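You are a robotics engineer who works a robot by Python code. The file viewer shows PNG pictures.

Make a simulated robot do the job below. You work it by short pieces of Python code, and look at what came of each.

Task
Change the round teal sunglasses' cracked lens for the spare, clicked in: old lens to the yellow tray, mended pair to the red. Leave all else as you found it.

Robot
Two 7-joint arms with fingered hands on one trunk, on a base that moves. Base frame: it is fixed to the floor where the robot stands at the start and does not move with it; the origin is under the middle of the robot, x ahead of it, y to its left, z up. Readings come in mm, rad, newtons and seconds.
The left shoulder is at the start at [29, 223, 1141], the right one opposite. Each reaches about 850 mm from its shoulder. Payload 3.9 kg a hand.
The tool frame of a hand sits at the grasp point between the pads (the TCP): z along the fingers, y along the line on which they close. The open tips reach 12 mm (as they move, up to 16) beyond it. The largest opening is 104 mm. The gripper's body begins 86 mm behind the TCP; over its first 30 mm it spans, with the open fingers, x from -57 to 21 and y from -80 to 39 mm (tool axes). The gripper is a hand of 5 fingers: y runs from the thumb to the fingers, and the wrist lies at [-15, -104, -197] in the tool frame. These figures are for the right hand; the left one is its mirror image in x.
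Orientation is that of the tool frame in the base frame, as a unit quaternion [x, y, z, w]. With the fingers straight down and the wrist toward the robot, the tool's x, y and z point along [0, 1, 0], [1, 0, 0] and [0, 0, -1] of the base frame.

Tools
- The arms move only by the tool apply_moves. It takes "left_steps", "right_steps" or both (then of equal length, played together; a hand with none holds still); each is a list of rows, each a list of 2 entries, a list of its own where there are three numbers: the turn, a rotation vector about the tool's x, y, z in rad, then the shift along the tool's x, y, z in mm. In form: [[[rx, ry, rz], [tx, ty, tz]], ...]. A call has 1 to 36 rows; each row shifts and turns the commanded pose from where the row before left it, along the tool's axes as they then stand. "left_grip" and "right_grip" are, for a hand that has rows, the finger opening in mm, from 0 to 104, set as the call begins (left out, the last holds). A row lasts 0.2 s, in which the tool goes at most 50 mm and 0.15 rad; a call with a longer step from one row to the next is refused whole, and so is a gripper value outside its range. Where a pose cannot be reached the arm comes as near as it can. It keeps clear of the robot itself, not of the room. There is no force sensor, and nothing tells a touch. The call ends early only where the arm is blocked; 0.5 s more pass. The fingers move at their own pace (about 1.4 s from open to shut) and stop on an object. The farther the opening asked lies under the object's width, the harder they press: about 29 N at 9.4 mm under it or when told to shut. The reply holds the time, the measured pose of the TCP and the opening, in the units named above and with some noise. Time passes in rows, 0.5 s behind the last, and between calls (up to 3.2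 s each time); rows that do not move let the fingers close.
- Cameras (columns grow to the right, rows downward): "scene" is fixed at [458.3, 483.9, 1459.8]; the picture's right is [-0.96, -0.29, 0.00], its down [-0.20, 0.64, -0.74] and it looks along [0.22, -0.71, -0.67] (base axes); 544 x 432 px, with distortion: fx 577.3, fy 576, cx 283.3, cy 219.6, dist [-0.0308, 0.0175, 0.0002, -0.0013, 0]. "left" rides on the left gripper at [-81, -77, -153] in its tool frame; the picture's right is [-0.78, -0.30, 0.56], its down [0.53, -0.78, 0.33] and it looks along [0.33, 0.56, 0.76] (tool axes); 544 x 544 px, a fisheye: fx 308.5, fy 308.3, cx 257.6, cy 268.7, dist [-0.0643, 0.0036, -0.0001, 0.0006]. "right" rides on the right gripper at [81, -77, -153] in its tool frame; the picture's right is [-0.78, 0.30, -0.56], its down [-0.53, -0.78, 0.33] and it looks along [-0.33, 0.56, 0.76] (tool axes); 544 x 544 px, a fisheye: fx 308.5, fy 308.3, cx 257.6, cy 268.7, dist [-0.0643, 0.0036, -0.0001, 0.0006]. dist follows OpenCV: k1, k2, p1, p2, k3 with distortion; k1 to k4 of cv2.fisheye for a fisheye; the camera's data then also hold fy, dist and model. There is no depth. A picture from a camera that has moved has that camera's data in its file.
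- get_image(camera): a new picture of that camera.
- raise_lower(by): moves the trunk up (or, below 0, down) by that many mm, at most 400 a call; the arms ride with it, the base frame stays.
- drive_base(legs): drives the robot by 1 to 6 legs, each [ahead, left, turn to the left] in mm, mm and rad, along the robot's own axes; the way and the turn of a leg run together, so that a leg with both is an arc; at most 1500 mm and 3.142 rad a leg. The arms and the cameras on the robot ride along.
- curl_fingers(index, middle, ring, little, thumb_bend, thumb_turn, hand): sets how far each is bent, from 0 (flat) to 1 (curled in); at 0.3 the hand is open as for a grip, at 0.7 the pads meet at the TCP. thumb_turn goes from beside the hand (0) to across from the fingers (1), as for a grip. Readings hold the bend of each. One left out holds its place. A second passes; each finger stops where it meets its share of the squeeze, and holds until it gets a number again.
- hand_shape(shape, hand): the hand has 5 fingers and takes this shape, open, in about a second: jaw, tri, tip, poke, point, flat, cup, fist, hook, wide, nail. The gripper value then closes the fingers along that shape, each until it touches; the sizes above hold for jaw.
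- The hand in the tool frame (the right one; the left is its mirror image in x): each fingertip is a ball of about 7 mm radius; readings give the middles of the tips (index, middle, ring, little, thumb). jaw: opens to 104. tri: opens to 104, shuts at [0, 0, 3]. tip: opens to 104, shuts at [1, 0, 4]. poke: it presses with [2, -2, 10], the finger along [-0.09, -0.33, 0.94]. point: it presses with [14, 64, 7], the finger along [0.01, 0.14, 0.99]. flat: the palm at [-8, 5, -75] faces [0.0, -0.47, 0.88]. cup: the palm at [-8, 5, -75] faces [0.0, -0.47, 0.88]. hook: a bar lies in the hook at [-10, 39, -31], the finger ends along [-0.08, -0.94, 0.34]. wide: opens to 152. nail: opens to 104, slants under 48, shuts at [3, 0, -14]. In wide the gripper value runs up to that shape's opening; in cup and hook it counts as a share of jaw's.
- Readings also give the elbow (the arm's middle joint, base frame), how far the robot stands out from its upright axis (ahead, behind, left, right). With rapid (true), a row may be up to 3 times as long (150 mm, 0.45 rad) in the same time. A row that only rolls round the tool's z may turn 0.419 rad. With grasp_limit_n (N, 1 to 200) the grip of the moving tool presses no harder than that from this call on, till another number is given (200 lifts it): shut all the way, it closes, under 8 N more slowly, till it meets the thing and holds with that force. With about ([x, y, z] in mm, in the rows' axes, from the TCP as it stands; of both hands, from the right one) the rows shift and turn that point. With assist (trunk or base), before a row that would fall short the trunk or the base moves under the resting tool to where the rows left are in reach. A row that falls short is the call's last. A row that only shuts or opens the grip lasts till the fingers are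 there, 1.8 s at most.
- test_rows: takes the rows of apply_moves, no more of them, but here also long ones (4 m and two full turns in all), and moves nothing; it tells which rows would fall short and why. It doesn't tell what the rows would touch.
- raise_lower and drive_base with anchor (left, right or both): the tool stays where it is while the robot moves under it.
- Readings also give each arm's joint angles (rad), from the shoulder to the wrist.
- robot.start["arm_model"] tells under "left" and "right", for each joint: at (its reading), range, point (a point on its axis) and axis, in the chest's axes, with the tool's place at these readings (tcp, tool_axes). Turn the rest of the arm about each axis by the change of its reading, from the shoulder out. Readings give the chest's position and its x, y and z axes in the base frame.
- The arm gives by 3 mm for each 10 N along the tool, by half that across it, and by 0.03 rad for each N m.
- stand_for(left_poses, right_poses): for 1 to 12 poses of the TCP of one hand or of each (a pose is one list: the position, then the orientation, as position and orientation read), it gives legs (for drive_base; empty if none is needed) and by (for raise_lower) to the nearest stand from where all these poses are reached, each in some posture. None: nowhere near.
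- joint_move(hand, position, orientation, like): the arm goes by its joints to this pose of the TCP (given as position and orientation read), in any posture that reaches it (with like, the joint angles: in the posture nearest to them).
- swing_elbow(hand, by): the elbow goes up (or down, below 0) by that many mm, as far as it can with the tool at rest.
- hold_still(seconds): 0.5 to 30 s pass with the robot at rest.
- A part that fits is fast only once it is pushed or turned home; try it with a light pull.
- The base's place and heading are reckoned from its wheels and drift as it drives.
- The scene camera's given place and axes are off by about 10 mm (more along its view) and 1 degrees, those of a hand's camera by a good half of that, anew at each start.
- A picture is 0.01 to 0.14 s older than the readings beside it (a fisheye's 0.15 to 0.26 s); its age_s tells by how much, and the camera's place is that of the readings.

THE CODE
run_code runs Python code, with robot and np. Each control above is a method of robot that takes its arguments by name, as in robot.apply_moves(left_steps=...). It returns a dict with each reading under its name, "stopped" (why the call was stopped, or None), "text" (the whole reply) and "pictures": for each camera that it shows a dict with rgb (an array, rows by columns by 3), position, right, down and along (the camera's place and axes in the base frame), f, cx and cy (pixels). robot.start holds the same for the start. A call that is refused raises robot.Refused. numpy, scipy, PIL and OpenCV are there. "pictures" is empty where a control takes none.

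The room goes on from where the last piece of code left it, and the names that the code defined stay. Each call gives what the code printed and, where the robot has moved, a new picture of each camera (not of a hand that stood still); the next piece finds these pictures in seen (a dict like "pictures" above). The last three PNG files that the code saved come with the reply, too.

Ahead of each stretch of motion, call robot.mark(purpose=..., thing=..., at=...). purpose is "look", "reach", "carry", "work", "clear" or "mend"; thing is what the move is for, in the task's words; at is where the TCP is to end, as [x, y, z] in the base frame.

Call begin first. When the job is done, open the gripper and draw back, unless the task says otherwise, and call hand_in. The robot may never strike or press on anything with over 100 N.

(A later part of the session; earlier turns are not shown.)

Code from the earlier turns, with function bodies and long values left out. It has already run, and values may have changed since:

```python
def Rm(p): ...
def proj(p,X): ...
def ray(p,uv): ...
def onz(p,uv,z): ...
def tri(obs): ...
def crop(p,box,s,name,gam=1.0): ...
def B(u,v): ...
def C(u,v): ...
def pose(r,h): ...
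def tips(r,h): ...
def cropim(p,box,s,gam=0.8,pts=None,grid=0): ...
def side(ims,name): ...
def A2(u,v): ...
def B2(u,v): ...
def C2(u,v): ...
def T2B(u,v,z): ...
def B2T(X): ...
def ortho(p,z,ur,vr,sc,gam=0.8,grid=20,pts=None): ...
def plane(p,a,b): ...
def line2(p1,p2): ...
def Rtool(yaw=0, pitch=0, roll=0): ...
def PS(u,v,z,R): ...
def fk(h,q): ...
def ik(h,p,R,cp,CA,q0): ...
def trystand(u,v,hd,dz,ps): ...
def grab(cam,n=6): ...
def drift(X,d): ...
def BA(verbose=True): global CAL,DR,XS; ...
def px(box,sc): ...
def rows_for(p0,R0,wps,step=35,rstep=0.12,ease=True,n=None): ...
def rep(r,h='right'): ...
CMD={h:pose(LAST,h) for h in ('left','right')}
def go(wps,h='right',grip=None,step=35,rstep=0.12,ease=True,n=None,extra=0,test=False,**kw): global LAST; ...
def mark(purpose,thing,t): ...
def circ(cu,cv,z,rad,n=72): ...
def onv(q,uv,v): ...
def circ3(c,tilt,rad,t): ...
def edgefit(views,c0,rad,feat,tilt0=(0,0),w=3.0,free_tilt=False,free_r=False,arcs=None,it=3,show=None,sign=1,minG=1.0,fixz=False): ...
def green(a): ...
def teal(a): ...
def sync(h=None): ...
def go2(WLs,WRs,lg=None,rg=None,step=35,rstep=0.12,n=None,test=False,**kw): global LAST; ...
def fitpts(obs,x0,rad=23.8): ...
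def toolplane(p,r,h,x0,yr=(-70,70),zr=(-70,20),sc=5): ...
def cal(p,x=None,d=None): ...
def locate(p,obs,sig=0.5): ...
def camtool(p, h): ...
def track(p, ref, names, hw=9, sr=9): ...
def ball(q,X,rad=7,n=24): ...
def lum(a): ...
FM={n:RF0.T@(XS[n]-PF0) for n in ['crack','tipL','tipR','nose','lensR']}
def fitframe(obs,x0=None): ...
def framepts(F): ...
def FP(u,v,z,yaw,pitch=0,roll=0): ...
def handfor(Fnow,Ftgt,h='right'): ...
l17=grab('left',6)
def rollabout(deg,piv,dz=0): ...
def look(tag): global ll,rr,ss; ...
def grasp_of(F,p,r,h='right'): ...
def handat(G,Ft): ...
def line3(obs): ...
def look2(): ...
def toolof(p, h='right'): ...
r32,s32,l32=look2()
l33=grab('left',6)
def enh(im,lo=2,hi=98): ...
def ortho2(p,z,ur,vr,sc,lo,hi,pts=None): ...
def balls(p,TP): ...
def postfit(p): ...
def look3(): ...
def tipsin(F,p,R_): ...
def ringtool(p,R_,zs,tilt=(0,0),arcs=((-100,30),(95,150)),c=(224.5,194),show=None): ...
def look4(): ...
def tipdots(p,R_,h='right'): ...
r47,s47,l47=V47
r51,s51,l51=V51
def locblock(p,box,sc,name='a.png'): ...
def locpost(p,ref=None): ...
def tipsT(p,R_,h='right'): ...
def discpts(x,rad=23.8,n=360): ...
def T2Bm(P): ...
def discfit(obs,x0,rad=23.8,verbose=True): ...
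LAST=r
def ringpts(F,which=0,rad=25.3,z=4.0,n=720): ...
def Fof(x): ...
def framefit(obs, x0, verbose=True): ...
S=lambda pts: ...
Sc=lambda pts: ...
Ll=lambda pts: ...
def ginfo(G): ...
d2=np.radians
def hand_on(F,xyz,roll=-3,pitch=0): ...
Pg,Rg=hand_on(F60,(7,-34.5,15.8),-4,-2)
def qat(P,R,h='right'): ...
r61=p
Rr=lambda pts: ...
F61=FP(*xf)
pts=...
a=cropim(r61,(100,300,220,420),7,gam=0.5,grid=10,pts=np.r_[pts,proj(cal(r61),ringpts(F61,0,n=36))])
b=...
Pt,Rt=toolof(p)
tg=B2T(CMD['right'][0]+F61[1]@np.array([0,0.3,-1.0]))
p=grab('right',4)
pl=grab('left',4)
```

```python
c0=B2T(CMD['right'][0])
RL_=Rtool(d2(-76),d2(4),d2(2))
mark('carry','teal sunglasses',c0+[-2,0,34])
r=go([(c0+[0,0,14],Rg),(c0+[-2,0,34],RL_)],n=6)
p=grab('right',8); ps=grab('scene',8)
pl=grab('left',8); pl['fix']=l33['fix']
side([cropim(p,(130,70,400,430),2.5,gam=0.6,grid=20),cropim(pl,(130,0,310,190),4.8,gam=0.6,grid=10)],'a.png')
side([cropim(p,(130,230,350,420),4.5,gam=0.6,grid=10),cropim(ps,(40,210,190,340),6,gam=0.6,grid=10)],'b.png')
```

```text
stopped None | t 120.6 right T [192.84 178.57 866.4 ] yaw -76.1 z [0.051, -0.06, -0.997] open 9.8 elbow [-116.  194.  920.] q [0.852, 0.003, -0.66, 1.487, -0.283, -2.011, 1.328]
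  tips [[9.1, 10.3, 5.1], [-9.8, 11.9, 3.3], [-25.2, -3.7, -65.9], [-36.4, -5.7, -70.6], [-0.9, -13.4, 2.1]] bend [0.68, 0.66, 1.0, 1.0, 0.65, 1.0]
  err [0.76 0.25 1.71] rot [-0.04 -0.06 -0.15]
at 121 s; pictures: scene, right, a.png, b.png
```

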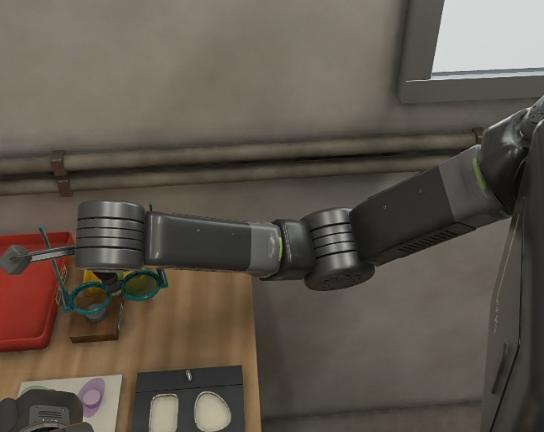

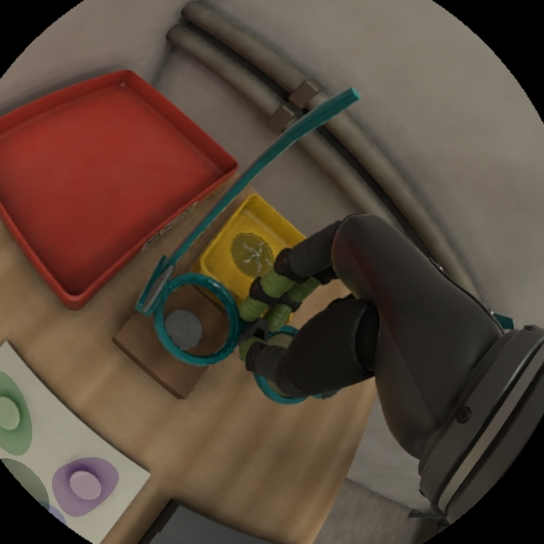

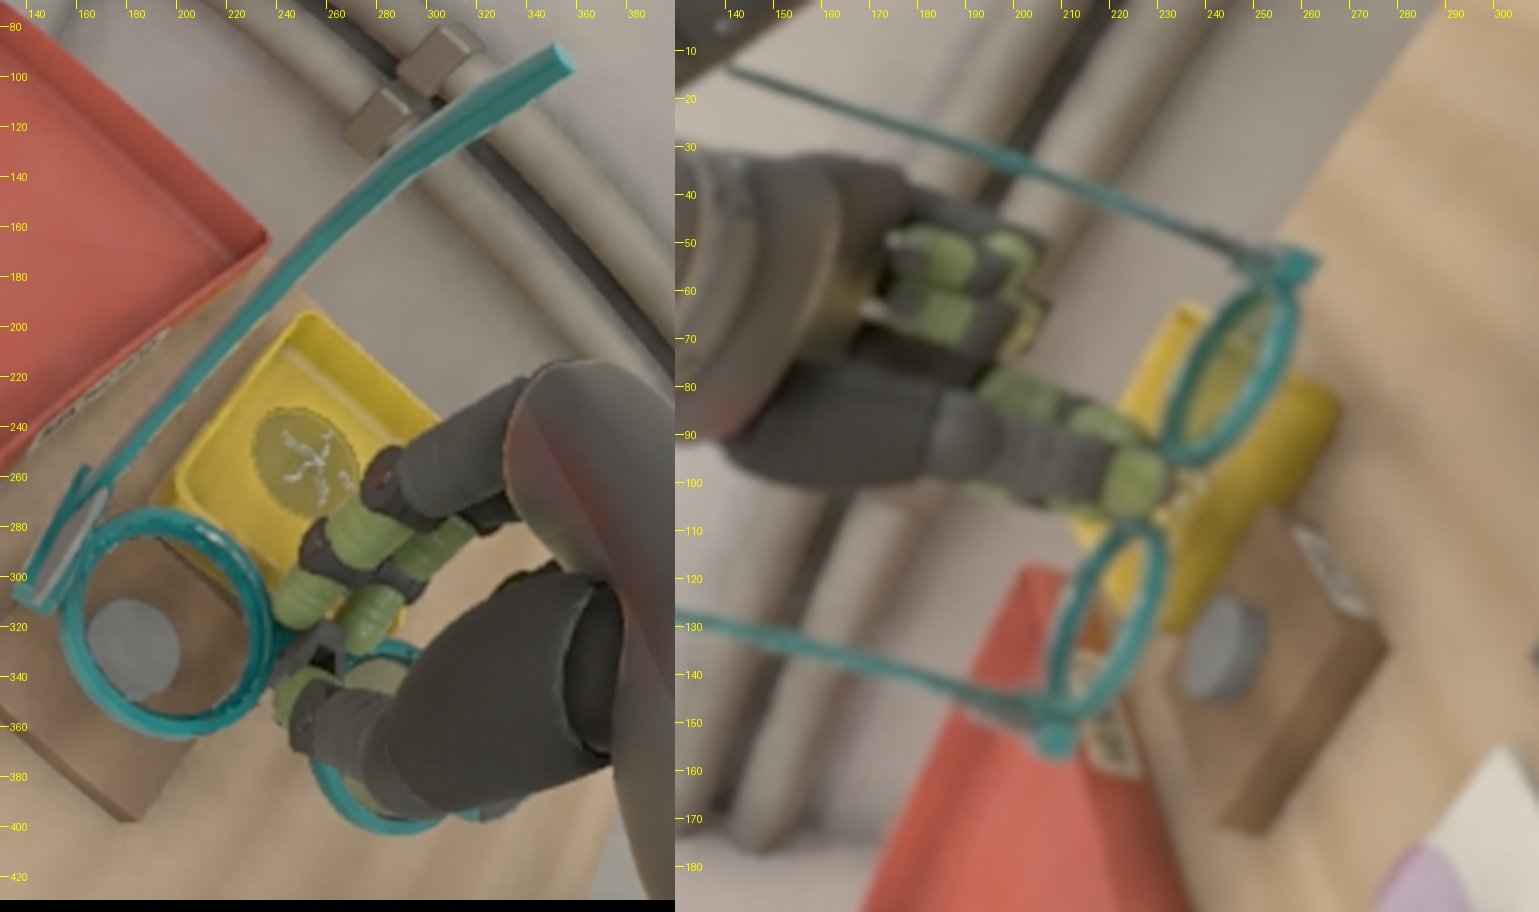

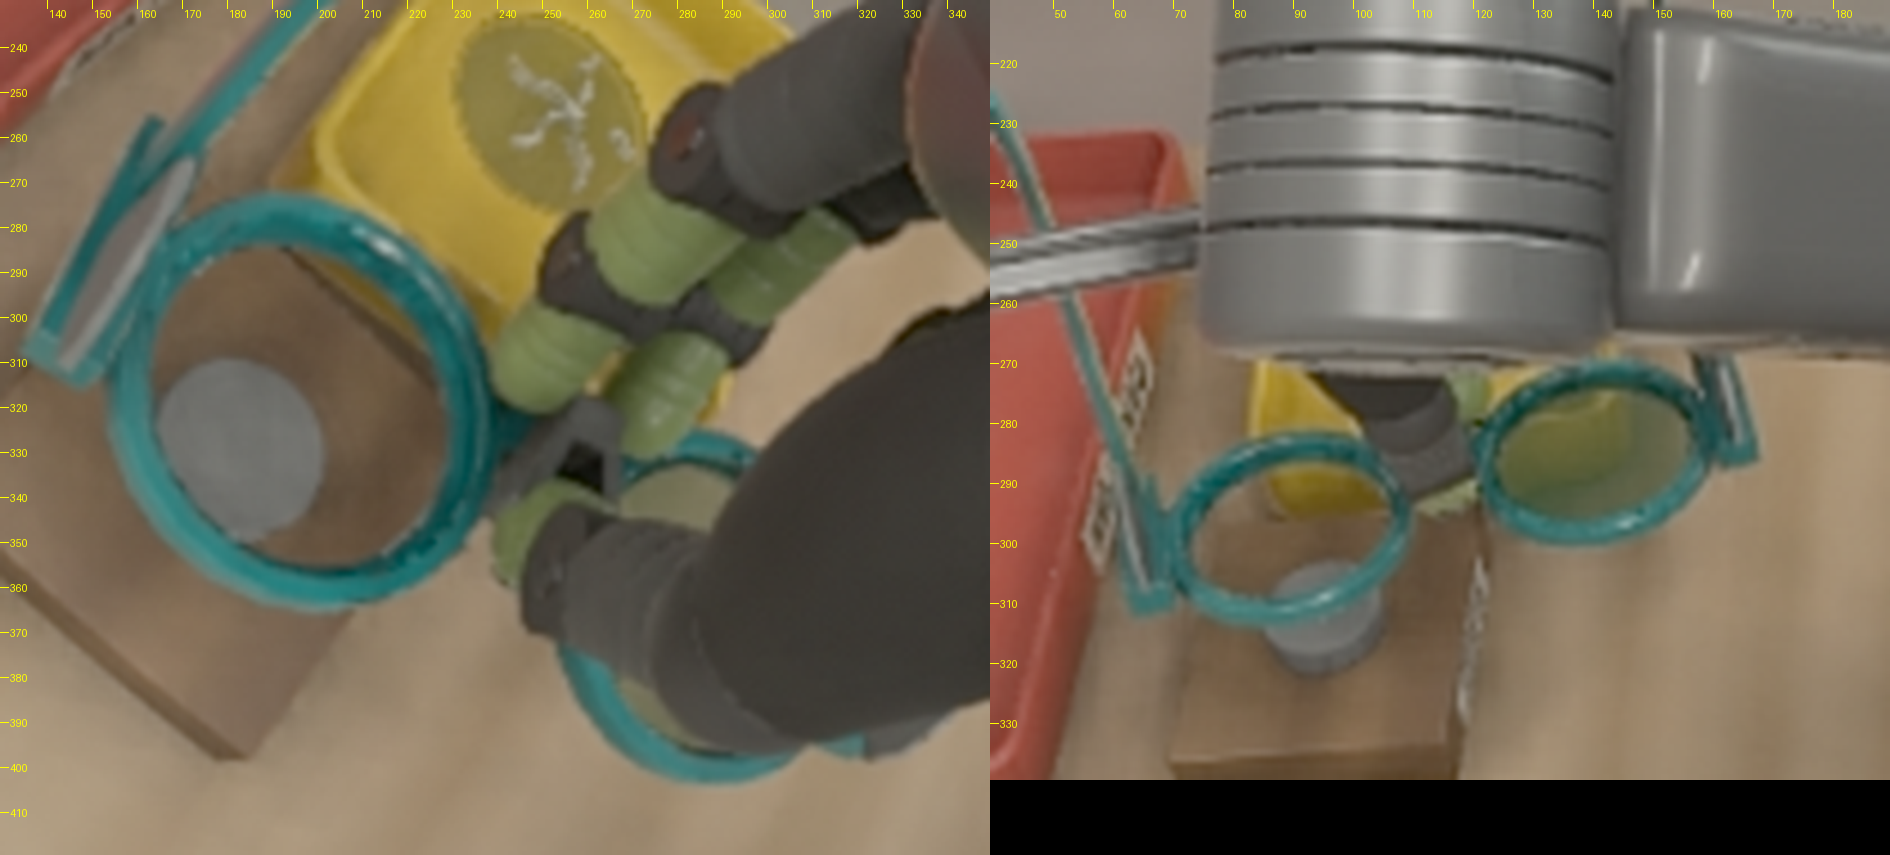

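```python
r62=p; s62=ps; l62=pl
try: locpost(r62)
except Exception as e: print(e)
Rr=lambda pts:np.array([(x/4.5+130-.5,y/4.5+230-.5) for x,y in pts])
Sc=lambda pts:np.array([((x-990)/6+40-.5,y/6+210-.5) for x,y in pts])
Ll=lambda pts:np.array([((x-675)/4.8+130-.5,y/4.8-.5) for x,y in pts])
obs=[(r62,'L',Rr([(128,400),(160,280),(275,218),(400,262),(468,400),(430,540),(320,588),(190,535)])),
(r62,'R',Rr([(650,460),(700,446),(750,462),(572,660),(620,735),(720,768),(790,755)])),
(r62,'nose',Rr([(590,418)])),(r62,'tipL',[(565/2.5+130-.5,57/2.5+70-.5)]),
(s62,'L',Sc([(1180,545),(1220,470),(1310,442),(1380,462),(1402,515),(1360,585),(1270,614),(1200,595)])),
(s62,'R',Sc([(1482,462),(1520,398),(1610,373),(1690,400),(1705,445),(1660,510),(1575,534),(1505,512)])),
(s62,'tipL',[(40.5,227)]),
(l62,'tipR',Ll([(730,66)])),
(l62,'L',Ll([(1135,528),(1160,570),(1135,660),(1085,712),(1058,660),(1085,570)])),
(l62,'R',Ll([(1265,285),(1290,320),(1255,410),(1190,458),(1172,420),(1205,340)]))]
xf=framefit(obs,[229,189,853,-77,8,2]); F62=FP(*xf)
Pt,Rt=toolof(r62); print(B2T(Pt))
G62=(Rt.T@(F62[0]-Pt),Rt.T@F62[1]); ginfo(G62)
print(np.array([F62[1].T@(T2B(*t)-F62[0]) for t in tipsT(r62,LAST)]).round(1))
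print(handat(G62,FP(95,210,800,-10,0,0)))
```

```text
circle [225.22 190.74 823.8 ] tilt [ 0. -0.] r 14.0 n [40] med 0.49
['sheet1', 'redtopL', 'ped']
fix [ 0.41  0.02 -0.28] [-0.2   0.43  0.14] rms 0.51
frame [225.1 196.2 851.3 -74.7  -0.3   1.9] rms 1.31 3.8
[194.16 177.68 864.61]
TCP in frame [  9.8 -34.3  14.4] tool z in frame [ 0.07  0.   -1.  ] tool y [ 1.   -0.02  0.07]
[[ 19.2 -26.    9.2]
 [ 20.1 -44.9  11. ]
 [ -5.  -35.3  10.6]]
(array([ 98.7 , 174.56, 814.42]), array([[-0.21,  0.98,  0.06],
       [ 0.98,  0.21,  0.02],
       [ 0.01,  0.07, -1.  ]]))
at 121 s; pictures: none, as the robot has not moved
```

```python
def qq(P,R,h='right'):
    q,e,pts=qat(np.array(P,float),R,h)
    return q.round(2),round(float(e),3),B2T(pts[3]).round(0)
for org,yaw in (((115,215),-50),((115,220),-40),((120,225),-60)):
    Fd=FP(*org,800,yaw,0,0)
    P,R=handat(G62,Fd)
    print(org,yaw,'R set',qq(P,R),' up',qq(P+[0,0,50],R))
    print('   R press',qq((*org,818),Rtool(d2(yaw),0,d2(2))))
    for pit,rol in ((0,25),(25,25),(35,20)):
        print('   L lay',pit,rol,qq((*org,825),Rtool(d2(yaw),d2(pit),d2(rol)),'left'))
print(robot.start['arm_model']['left'] if 0 else [j['range'] for j in robot.start['arm_model']['left']['joints']] if 'joints' in robot.start['arm_model']['left'] else robot.start['arm_model']['left'].keys())
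```

```text
(115, 215) -50 R set (array([ 0.43,  0.33, -0.76,  1.98, -0.09, -1.86,  1.16]), 0.017, array([-231.,  133.,  876.]))  up (array([ 0.51,  0.3 , -0.71,  2.04, -0.06, -1.99,  1.1 ]), 0.016, array([-206.,  132.,  889.]))
   R press (array([ 0.47,  0.24, -0.74,  1.91, -0.05, -1.87,  1.14]), 0.015, array([-207.,  153.,  877.]))
   L lay 0 25 (array([ 0.69, -0.16, -1.11,  1.49, -0.08, -1.66,  0.49]), 0.036, array([ 14., 539., 920.]))
   L lay 25 25 (array([ 0.45, -0.05, -1.16,  1.67, -0.56, -1.38,  0.68]), 0.051, array([-25., 594., 867.]))
   L lay 35 20 (array([ 0.34,  0.01, -1.12,  1.72, -0.72, -1.17,  0.8 ]), 0.064, array([-46., 624., 849.]))
(115, 220) -40 R set (array([ 0.43,  0.39, -0.76,  2.  ,  0.  , -1.74,  1.06]), 0.02, array([-240.,  117.,  882.]))  up (array([ 0.51,  0.35, -0.7 ,  2.06,  0.05, -1.88,  1.  ]), 0.019, array([-216.,  117.,  893.]))
   R press (array([ 0.47,  0.29, -0.75,  1.95,  0.04, -1.78,  1.04]), 0.017, array([-216.,  138.,  880.]))
   L lay 0 25 (array([ 0.71, -0.2 , -1.12,  1.42, -0.13, -1.76,  0.62]), 0.039, array([  9., 524., 926.]))
   L lay 25 25 (array([ 0.52, -0.11, -1.23,  1.59, -0.6 , -1.56,  0.82]), 0.051, array([-19., 570., 880.]))
   L lay 35 20 (array([ 0.44, -0.04, -1.24,  1.64, -0.76, -1.41,  0.96]), 0.06, array([-29., 599., 864.]))
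(120, 225) -60 R set (array([ 0.45,  0.23, -0.78,  1.92, -0.2 , -1.98,  1.27]), 0.014, array([-211.,  158.,  872.]))  up (array([ 0.36, -0.02, -0.52,  1.98, -0.51, -2.01,  0.88]), 0.038, array([-197.,  238.,  856.]))
   R press (array([ 0.48,  0.15, -0.76,  1.84, -0.16, -1.96,  1.26]), 0.012, array([-189.,  178.,  876.]))
   L lay 0 25 (array([ 0.66, -0.07, -1.09,  1.6 , -0.02, -1.57,  0.33]), 0.032, array([ 22., 566., 910.]))
   L lay 25 25 (array([ 0.35,  0.02, -1.03,  1.78, -0.47, -1.18,  0.46]), 0.05, array([-39., 627., 851.]))
   L lay 35 20 (array([ 0.14, -0.01, -0.85,  1.81, -0.58, -0.84,  0.41]), 0.069, array([-101.,  645.,  828.]))
dict_keys(['at', 'range', 'point', 'axis', 'slides', 'tcp', 'tool_axes'])
at 121 s; pictures: none, as the robot has not moved
```

```python
Fd=FP(117,216,800,-45,0,0)
Pd,Rd=handat(G62,Fd); print(Pd)
Pm,Rm_=handat(G62,FP(160,207,852,-60,0,0))
Ph,_=handat(G62,FP(119,216,835,-45,0,0))
wps=[(Pm,Rm_),(Ph,Rd),(Pd+[0,0,4],Rd)]
go(wps,test=True,n=9)
mark('carry','teal sunglasses',Pd)
r=go(wps,n=9)
r=go([(Pd+[0,0,-4.2],Rd)],n=3)
p=grab('right',4); ps=grab('scene',4)
pl=grab('left',4); pl['fix']=l33['fix']
side([cropim(p,(130,230,350,420),4,gam=0.6,grid=10),cropim(pl,(200,20,370,190),4.5,gam=0.6,grid=10)],'a.png')
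```

```text
[ 99.7  184.84 814.42]
[[192. 178. 865.]
 [180. 179. 865.]
 [165. 180. 866.]
 [148. 180. 866.]
 [133. 182. 866.]
 [119. 183. 864.]
 [107. 184. 858.]
 [102. 185. 850.]
 [100. 185. 835.]
 [100. 185. 818.]]
every row is in reach
right fingertips at the last pose, as now bent (base frame): [[769.0, 38.0, 816.0], [764.0, 21.0, 817.0], [738.0, 14.0, 885.0], [732.0, 4.0, 890.0], [744.0, 38.0, 817.0]]
stopped None | t 122.9 right T [ 98.68 184.55 819.4 ] yaw -46.2 z [0.05, -0.042, -0.998] open 9.8 elbow [-238.  166.  852.] q [0.471, 0.232, -0.593, 2.012, -0.175, -1.808, 0.915]
  tips [[9.1, 10.3, 5.1], [-9.8, 11.9, 3.3], [-25.2, -3.7, -65.9], [-36.4, -5.7, -70.6], [-0.9, -13.4, 2.1]] bend [0.68, 0.66, 1.0, 1.0, 0.66, 1.0]
  err [-1.02 -0.29  0.98] rot [0.16 0.06 0.19]
stopped None | t 123.9 right T [ 99.9  183.59 815.  ] yaw -46.3 z [0.056, -0.049, -0.997] open 9.1 elbow [-240.  167.  851.] q [0.461, 0.232, -0.595, 2.004, -0.183, -1.789, 0.922]
  tips [[7.4, 6.7, 3.4], [-8.4, 8.5, 3.2], [-25.2, -3.7, -65.9], [-36.4, -5.7, -70.6], [-1.3, -9.7, 2.4]] bend [0.7, 0.69, 1.0, 1.0, 0.66, 1.0]
  err [ 0.2  -1.25  4.78] rot [-0.09 -0.39  0.03]
at 124 s; pictures: scene, right, a.png
```

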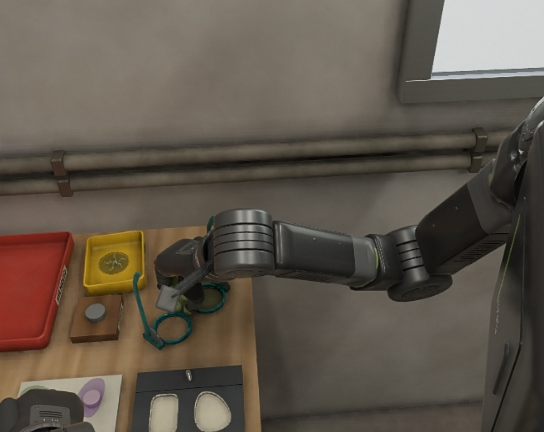

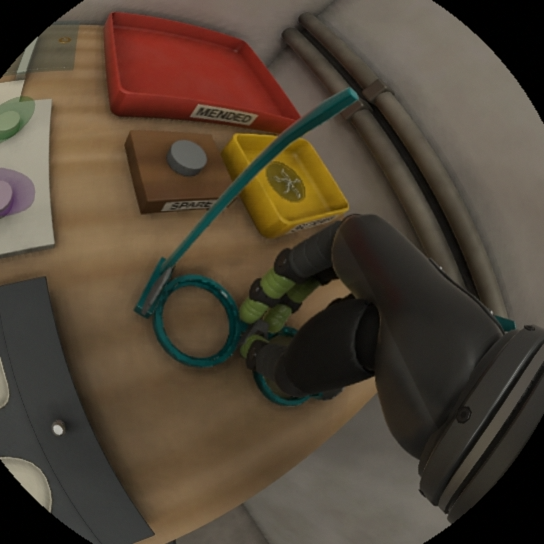

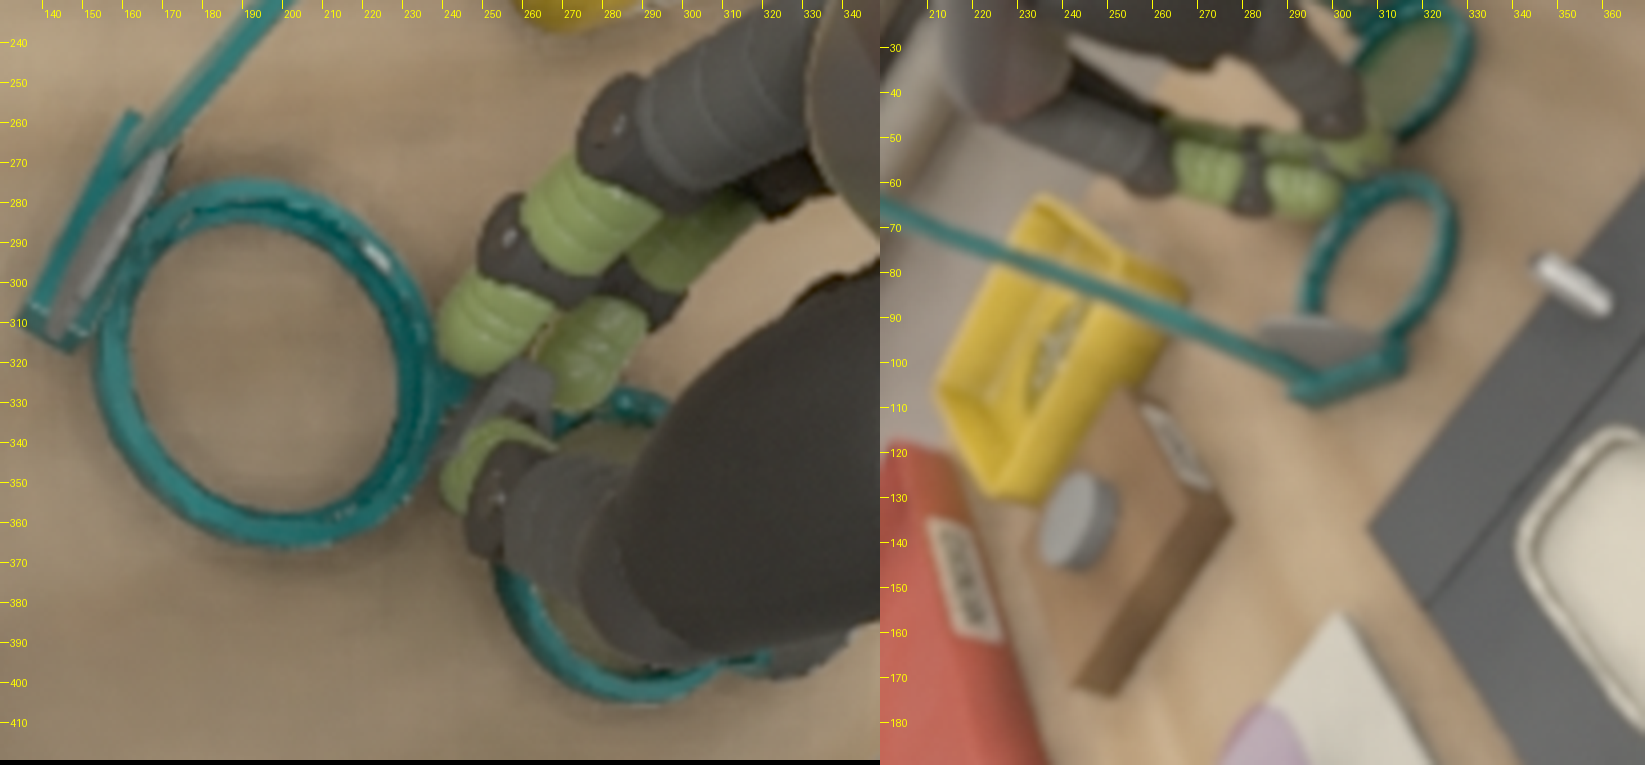

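```python
mark('clear','teal sunglasses',Pd+[0,0,-3])
r=go([(Pd+[0,0,-3.2],Rd)],n=2,grip=42,extra=1)
p=grab('right',4); ps=grab('scene',4)
pl=grab('left',4); pl['fix']=l33['fix']
side([cropim(p,(130,230,350,420),4,gam=0.6,grid=10),cropim(pl,(200,20,370,190),4.5,gam=0.6,grid=10)],'a.png')
```

```text
stopped None | t 125.5 right T [ 99.05 184.39 814.4 ] yaw -46.2 z [0.05, -0.042, -0.998] open 43.2 elbow [-240.  167.  851.] q [0.461, 0.232, -0.593, 2.002, -0.178, -1.792, 0.92]
  tips [[9.2, 28.6, 4.4], [-8.0, 27.6, 3.9], [-25.2, -7.0, -55.7], [-36.0, -8.0, -62.3], [-0.1, -29.4, 2.6]] bend [0.53, 0.54, 0.95, 0.96, 0.53, 1.0]
  err [-0.65 -0.45  3.18] rot [0.16 0.06 0.19]
at 126 s; pictures: scene, right, a.png
```

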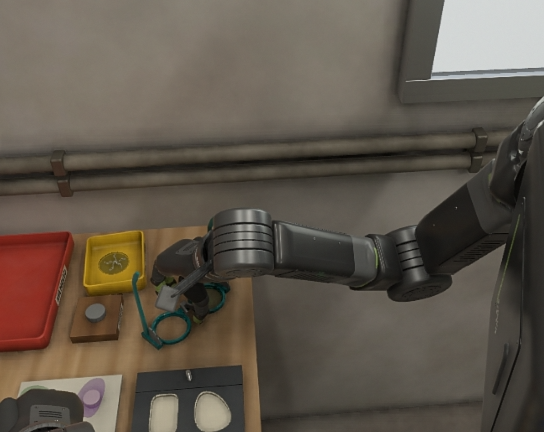

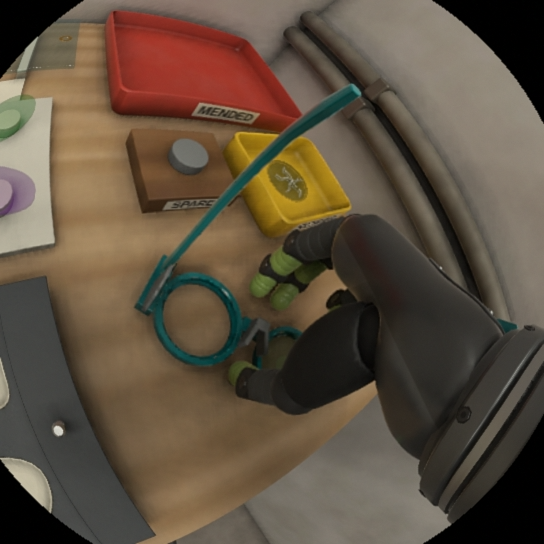

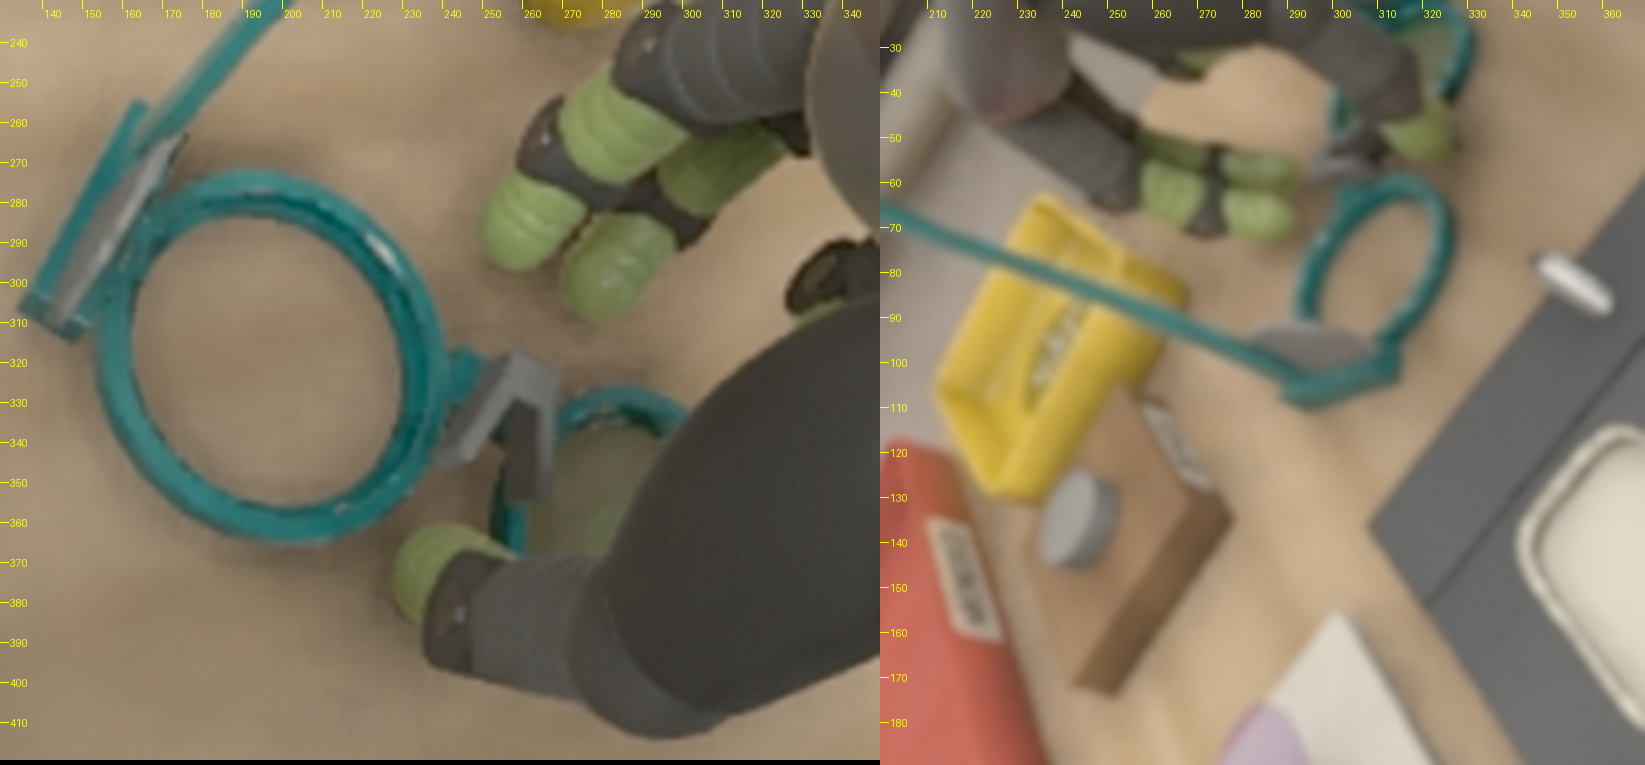

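```python
r63=grab('right',10); s63=grab('scene',10); l63=grab('left',12); l63['fix']=l33['fix']
pts=np.array([proj(cal(r63),np.array(XS[k])[None])[0] for k in ['blockc','blockf','blockc_low','sheet1','sheet2','ped','mat1','mat2','redtopL']])
print(pts.round(1))
side([cropim(r63,(20,80,260,320),4,gam=0.6,grid=20,pts=pts)],'a.png')
side([cropim(l63,(220,160,360,350),6,gam=1.0,grid=10)],'b.png')
side([ortho(l63,814,(170,320),(290,450),6,gam=1.0,grid=10)],'c.png')
```

```text
[[149.  201.7]
 [131.3 130.2]
 [142.  213.3]
 [ 54.4 243.4]
 [ 52.7  97. ]
 [190.6 153.8]
 [ 44.3 276.9]
 [152.  535. ]
 [125.7  92.1]]
at 126 s; pictures: a.png, b.png, c.png
```

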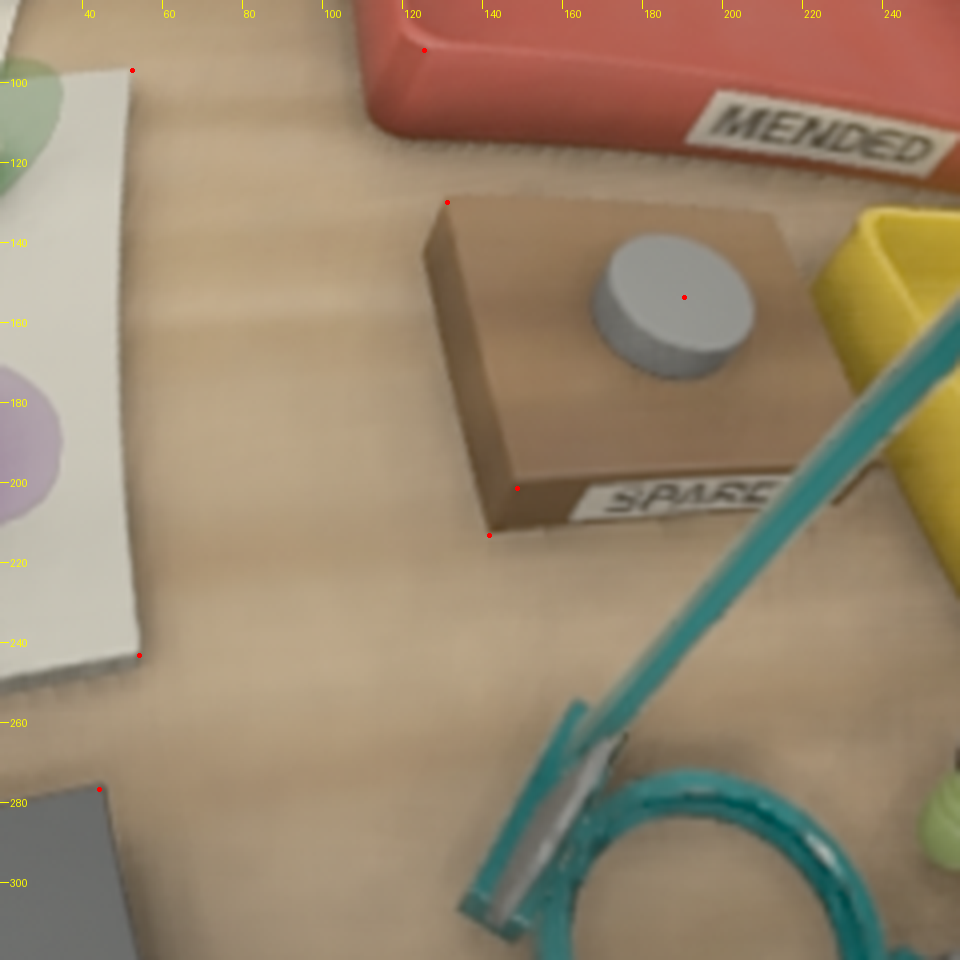

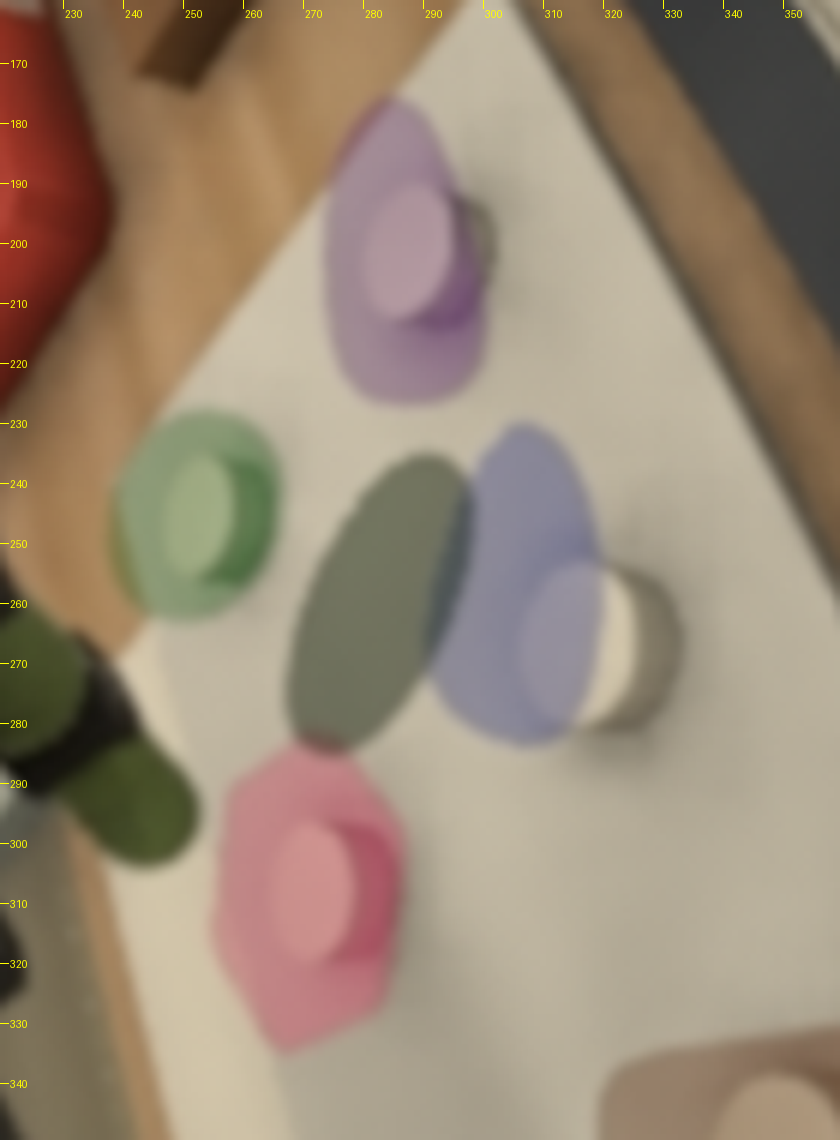

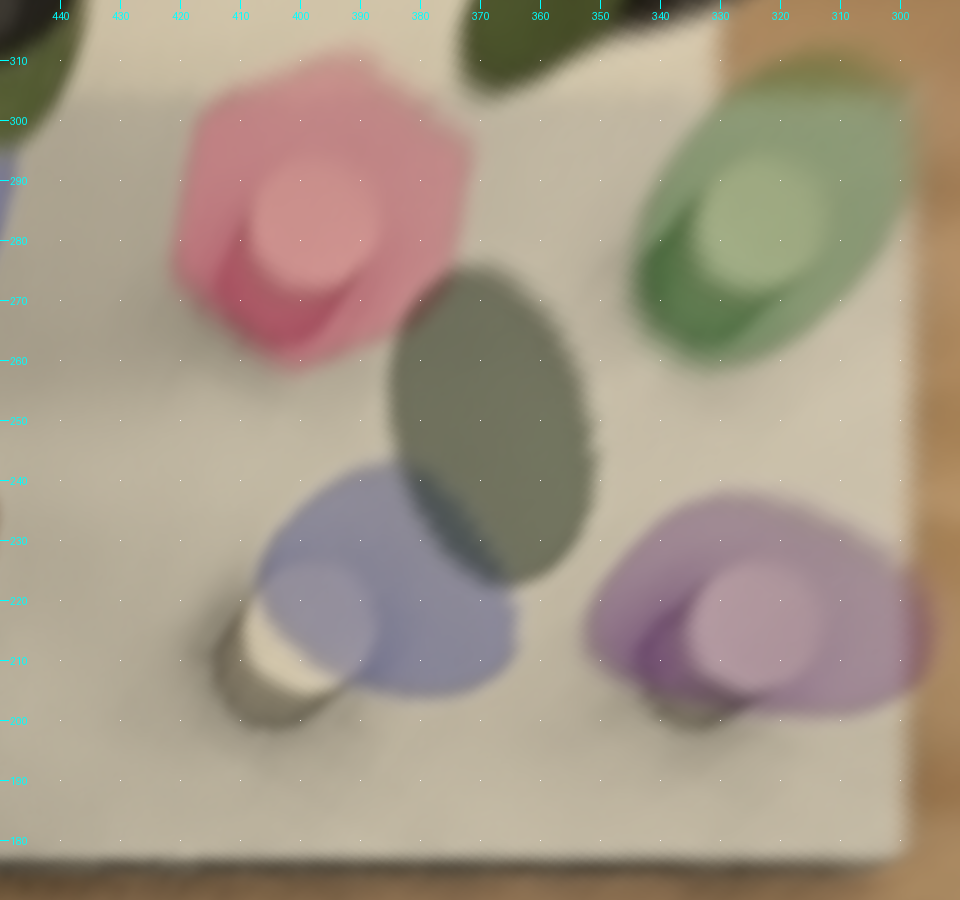

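```python
Lb=lambda pts:np.array([(x/6+220-.5,y/6+160-.5) for x,y in pts])
l63.pop('fix',None)
o={'pegP':Lb([(408,251)])[0],'pegG':Lb([(198,516)])[0],'pegB':Lb([(579,644)])[0],'pegPink':Lb([(313,892)])[0],'ped':np.array([242.6,135.3]),'blockc':np.array([(1213-880)/4.5+200-.5,508/4.5+20-.5]),'blockf_low':np.array([(1112-880)/4.5+200-.5,697/4.5+20-.5])}
for k in o: print(k,o[k].round(1),proj(cal(l63),np.array(XS[k])[None])[0].round(1))
o.pop('blockc')
locate(l63,o)
for k in o: print(k,(o[k]-proj(cal(l63),np.array(XS[k])[None])[0]).round(1))
Ra=lambda pts:np.array([(x/4+20-.5,y/4+80-.5) for x,y in pts])
o={'blockc':Ra([(518,478)])[0],'blockf':Ra([(448,194)])[0],'blockc_low':Ra([(492,531)])[0],'sheet1':Ra([(140,652)])[0],'sheet2':Ra([(130,68)])[0],'ped':Ra([(680,292)])[0],'mat1':Ra([(104,784)])[0]}
r63.pop('fix',None); locate(r63,o)
qsp=Lb([(425,453),(465,475),(476,520),(455,610),(410,700),(370,742),(328,757),(295,735),(286,690),(305,600),(345,515),(385,470)])
xs=discfit([(l63,qsp)],[243.6,368.8,815,d2(17),0])
side([cropim(r62,(0,380,150,544),5,gam=1,grid=10),cropim(r61,(0,380,150,544),5,gam=1,grid=10)],'a.png')
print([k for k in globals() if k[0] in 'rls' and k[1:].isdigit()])
```

```text
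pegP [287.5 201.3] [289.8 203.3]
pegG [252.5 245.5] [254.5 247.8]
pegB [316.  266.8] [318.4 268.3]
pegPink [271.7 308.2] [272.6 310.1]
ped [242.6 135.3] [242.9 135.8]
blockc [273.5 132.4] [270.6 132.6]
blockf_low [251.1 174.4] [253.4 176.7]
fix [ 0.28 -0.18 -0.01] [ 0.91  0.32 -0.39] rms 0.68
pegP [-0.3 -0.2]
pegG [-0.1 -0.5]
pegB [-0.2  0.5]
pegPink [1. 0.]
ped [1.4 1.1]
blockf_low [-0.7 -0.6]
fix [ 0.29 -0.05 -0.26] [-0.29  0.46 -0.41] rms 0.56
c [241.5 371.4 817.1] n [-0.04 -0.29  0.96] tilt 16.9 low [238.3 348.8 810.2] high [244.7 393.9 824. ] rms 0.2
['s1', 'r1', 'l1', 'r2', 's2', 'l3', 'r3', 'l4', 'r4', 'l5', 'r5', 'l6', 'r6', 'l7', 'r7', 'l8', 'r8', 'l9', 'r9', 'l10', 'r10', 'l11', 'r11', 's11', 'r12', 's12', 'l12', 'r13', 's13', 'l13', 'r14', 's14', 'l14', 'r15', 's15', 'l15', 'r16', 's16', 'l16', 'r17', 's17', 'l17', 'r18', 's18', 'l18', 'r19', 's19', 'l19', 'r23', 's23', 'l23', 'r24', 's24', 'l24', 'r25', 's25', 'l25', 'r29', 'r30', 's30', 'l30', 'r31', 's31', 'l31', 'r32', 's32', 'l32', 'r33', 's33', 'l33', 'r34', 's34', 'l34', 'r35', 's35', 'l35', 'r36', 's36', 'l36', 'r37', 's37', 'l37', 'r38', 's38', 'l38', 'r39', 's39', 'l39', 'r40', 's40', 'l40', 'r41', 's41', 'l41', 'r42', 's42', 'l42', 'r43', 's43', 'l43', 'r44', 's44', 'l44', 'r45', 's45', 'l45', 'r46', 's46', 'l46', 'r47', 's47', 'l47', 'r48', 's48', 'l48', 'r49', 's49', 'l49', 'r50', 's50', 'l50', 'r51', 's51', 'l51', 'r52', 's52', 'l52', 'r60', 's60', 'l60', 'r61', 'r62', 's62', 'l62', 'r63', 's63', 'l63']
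at 126 s; pictures: a.png
```

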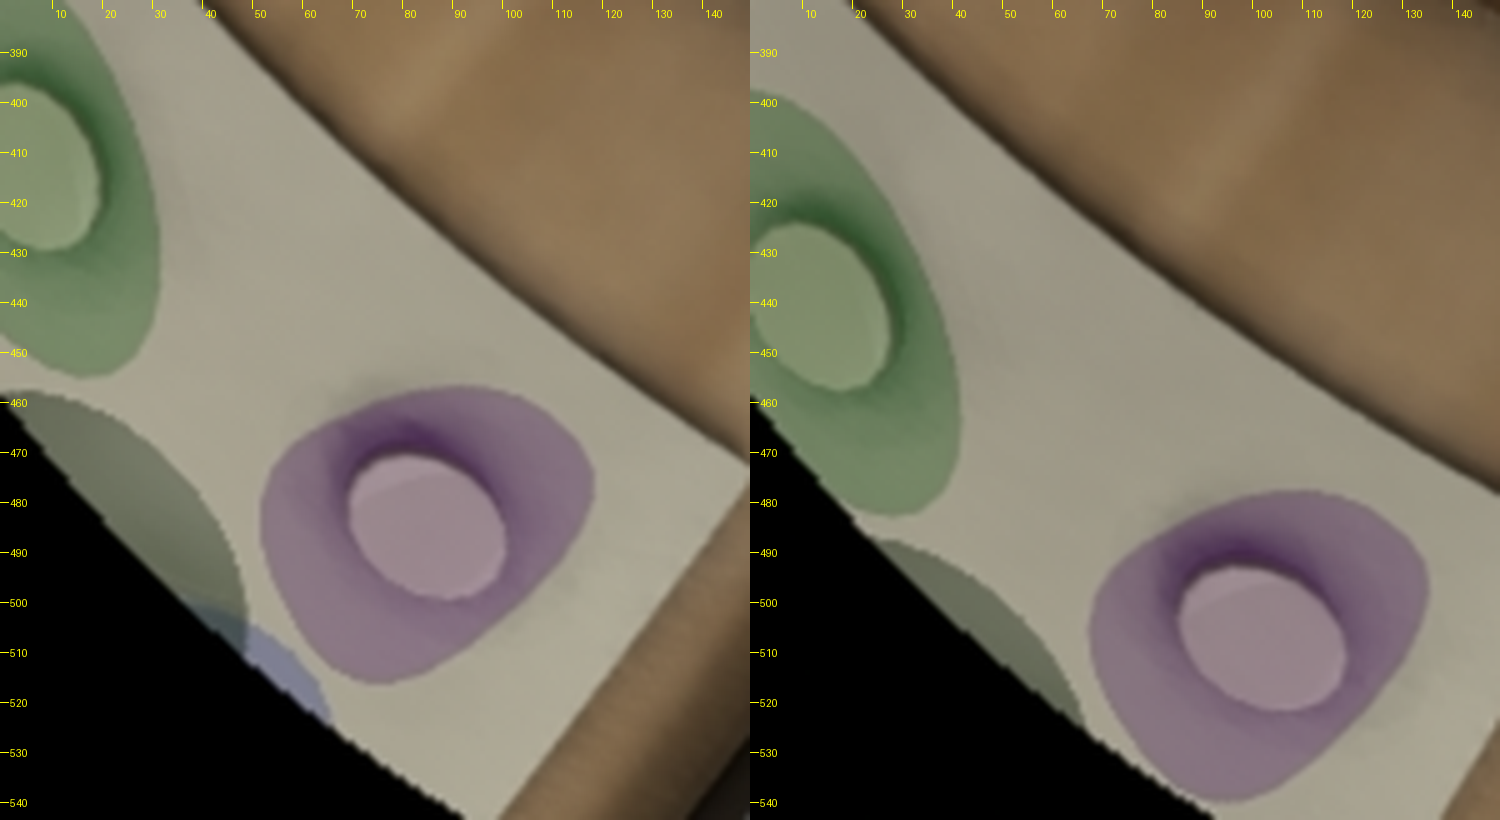

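```python
good=[]
for k in [k for k in globals() if k[0]=='r' and k[1:].isdigit() and int(k[1:])>=29]:
    pp=globals()[k]
    try:
        uv=proj(cal(pp),T2B(241,371,816)[None])[0]
        print(k,uv.round(0),np.hypot(uv[0]-257.6,uv[1]-268.7).round(0),B2T(np.array(pp['position'])).round(0),'fix' in pp)
    except Exception as e: print(k,e)
for k in [k for k in globals() if k[0]=='l' and k[1:].isdigit() and int(k[1:])>=12 and int(k[1:])<=34]:
    pp=globals()[k]; print(k,B2T(np.array(pp['position'])).round(0),'fix' in pp)
```

```text
r29 [-55. 164.] 330.0 [157. 192. 994.] False
r30 [-57. 128.] 345.0 [ 163.  158. 1008.] False
r31 [-63. 107.] 359.0 [164. 155. 986.] False
r32 [-50. 128.] 339.0 [ 159.  168. 1010.] False
r33 [-83. 269.] 341.0 [160. 302. 968.] False
r34 [-91. 257.] 349.0 [160. 300. 956.] False
r35 [-28. 350.] 297.0 [ 219.  303. 1001.] False
r36 [-16. 140.] 302.0 [171. 276. 976.] False
r37 [-11. 127.] 304.0 [167. 278. 967.] False
r38 [-23. 272.] 281.0 [193. 304. 996.] False
r39 [-24. 270.] 282.0 [193. 306. 990.] False
r40 [ 15. 479.] 320.0 [261. 309. 986.] False
r41 [ -5. 423.] 304.0 [244. 319. 988.] False
r42 [-27. 403.] 314.0 [240. 310. 988.] False
r43 [-26. 407.] 316.0 [242. 312. 982.] False
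r44 [-26. 407.] 316.0 [243. 309. 987.] False
r45 [ 39. 514.] 328.0 [286. 293. 981.] False
r46 [-12. 478.] 341.0 [260. 289. 993.] True
r47 [ 70. 513.] 308.0 [ 276.  272. 1010.] False
r48 [ 67. 532.] 325.0 [286. 286. 984.] False
r49 [ 68. 531.] 324.0 [287. 286. 985.] False
r50 [ 42. 523.] 333.0 [ 266.  260. 1012.] False
r51 [ 69. 517.] 312.0 [ 274.  281. 1009.] True
r52 [ 71. 516.] 310.0 [279. 296. 998.] True
r60 [ 26. 519.] 342.0 [ 273.  199. 1027.] True
r61 [ 35. 528.] 341.0 [ 238.  280. 1005.] True
r62 [ 18. 499.] 332.0 [ 246.  280. 1014.] True
r63 [-55. 167.] 329.0 [ 99. 302. 962.] True
l12 [ 86. 457. 969.] True
l13 [ 86. 457. 969.] True
l14 [ 86. 457. 969.] False
l15 [ 86. 457. 969.] False
l16 [ 86. 457. 969.] False
l17 [ 86. 457. 969.] True
l18 [ 86. 457. 969.] False
l19 [ 85. 458. 969.] True
l23 [ 86. 457. 969.] True
l24 [ 86. 457. 970.] True
l25 [ 86. 457. 969.] True
l30 [ 85. 457. 969.] True
l31 [ 85. 457. 969.] True
l32 [ 85. 457. 969.] True
l33 [ 86. 508. 975.] True
l34 [ 86. 508. 975.] True
at 126 s; pictures: none, as the robot has not moved
```

```python
P,_=discpts(xs,23.8,24)
side([cropim(r51,(10,440,150,544),6,gam=1,grid=10,pts=proj(cal(r51),T2Bm(P))),cropim(r47,(10,440,150,544),6,gam=1,grid=10)],'a.png')
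side([cropim(l17,(200,140,400,380),4,gam=1,grid=20),cropim(l32,(200,140,400,380),4,gam=1,grid=20,pts=proj(cal(l32),T2Bm(P)))],'b.png')
side([ortho(l17,815,(170,320),(290,450),5,gam=1.0,grid=10),ortho(l63,815,(170,320),(290,450),5,gam=1.0,grid=10)],'c.png')
```

```text
at 126 s; pictures: a.png, b.png, c.png
```

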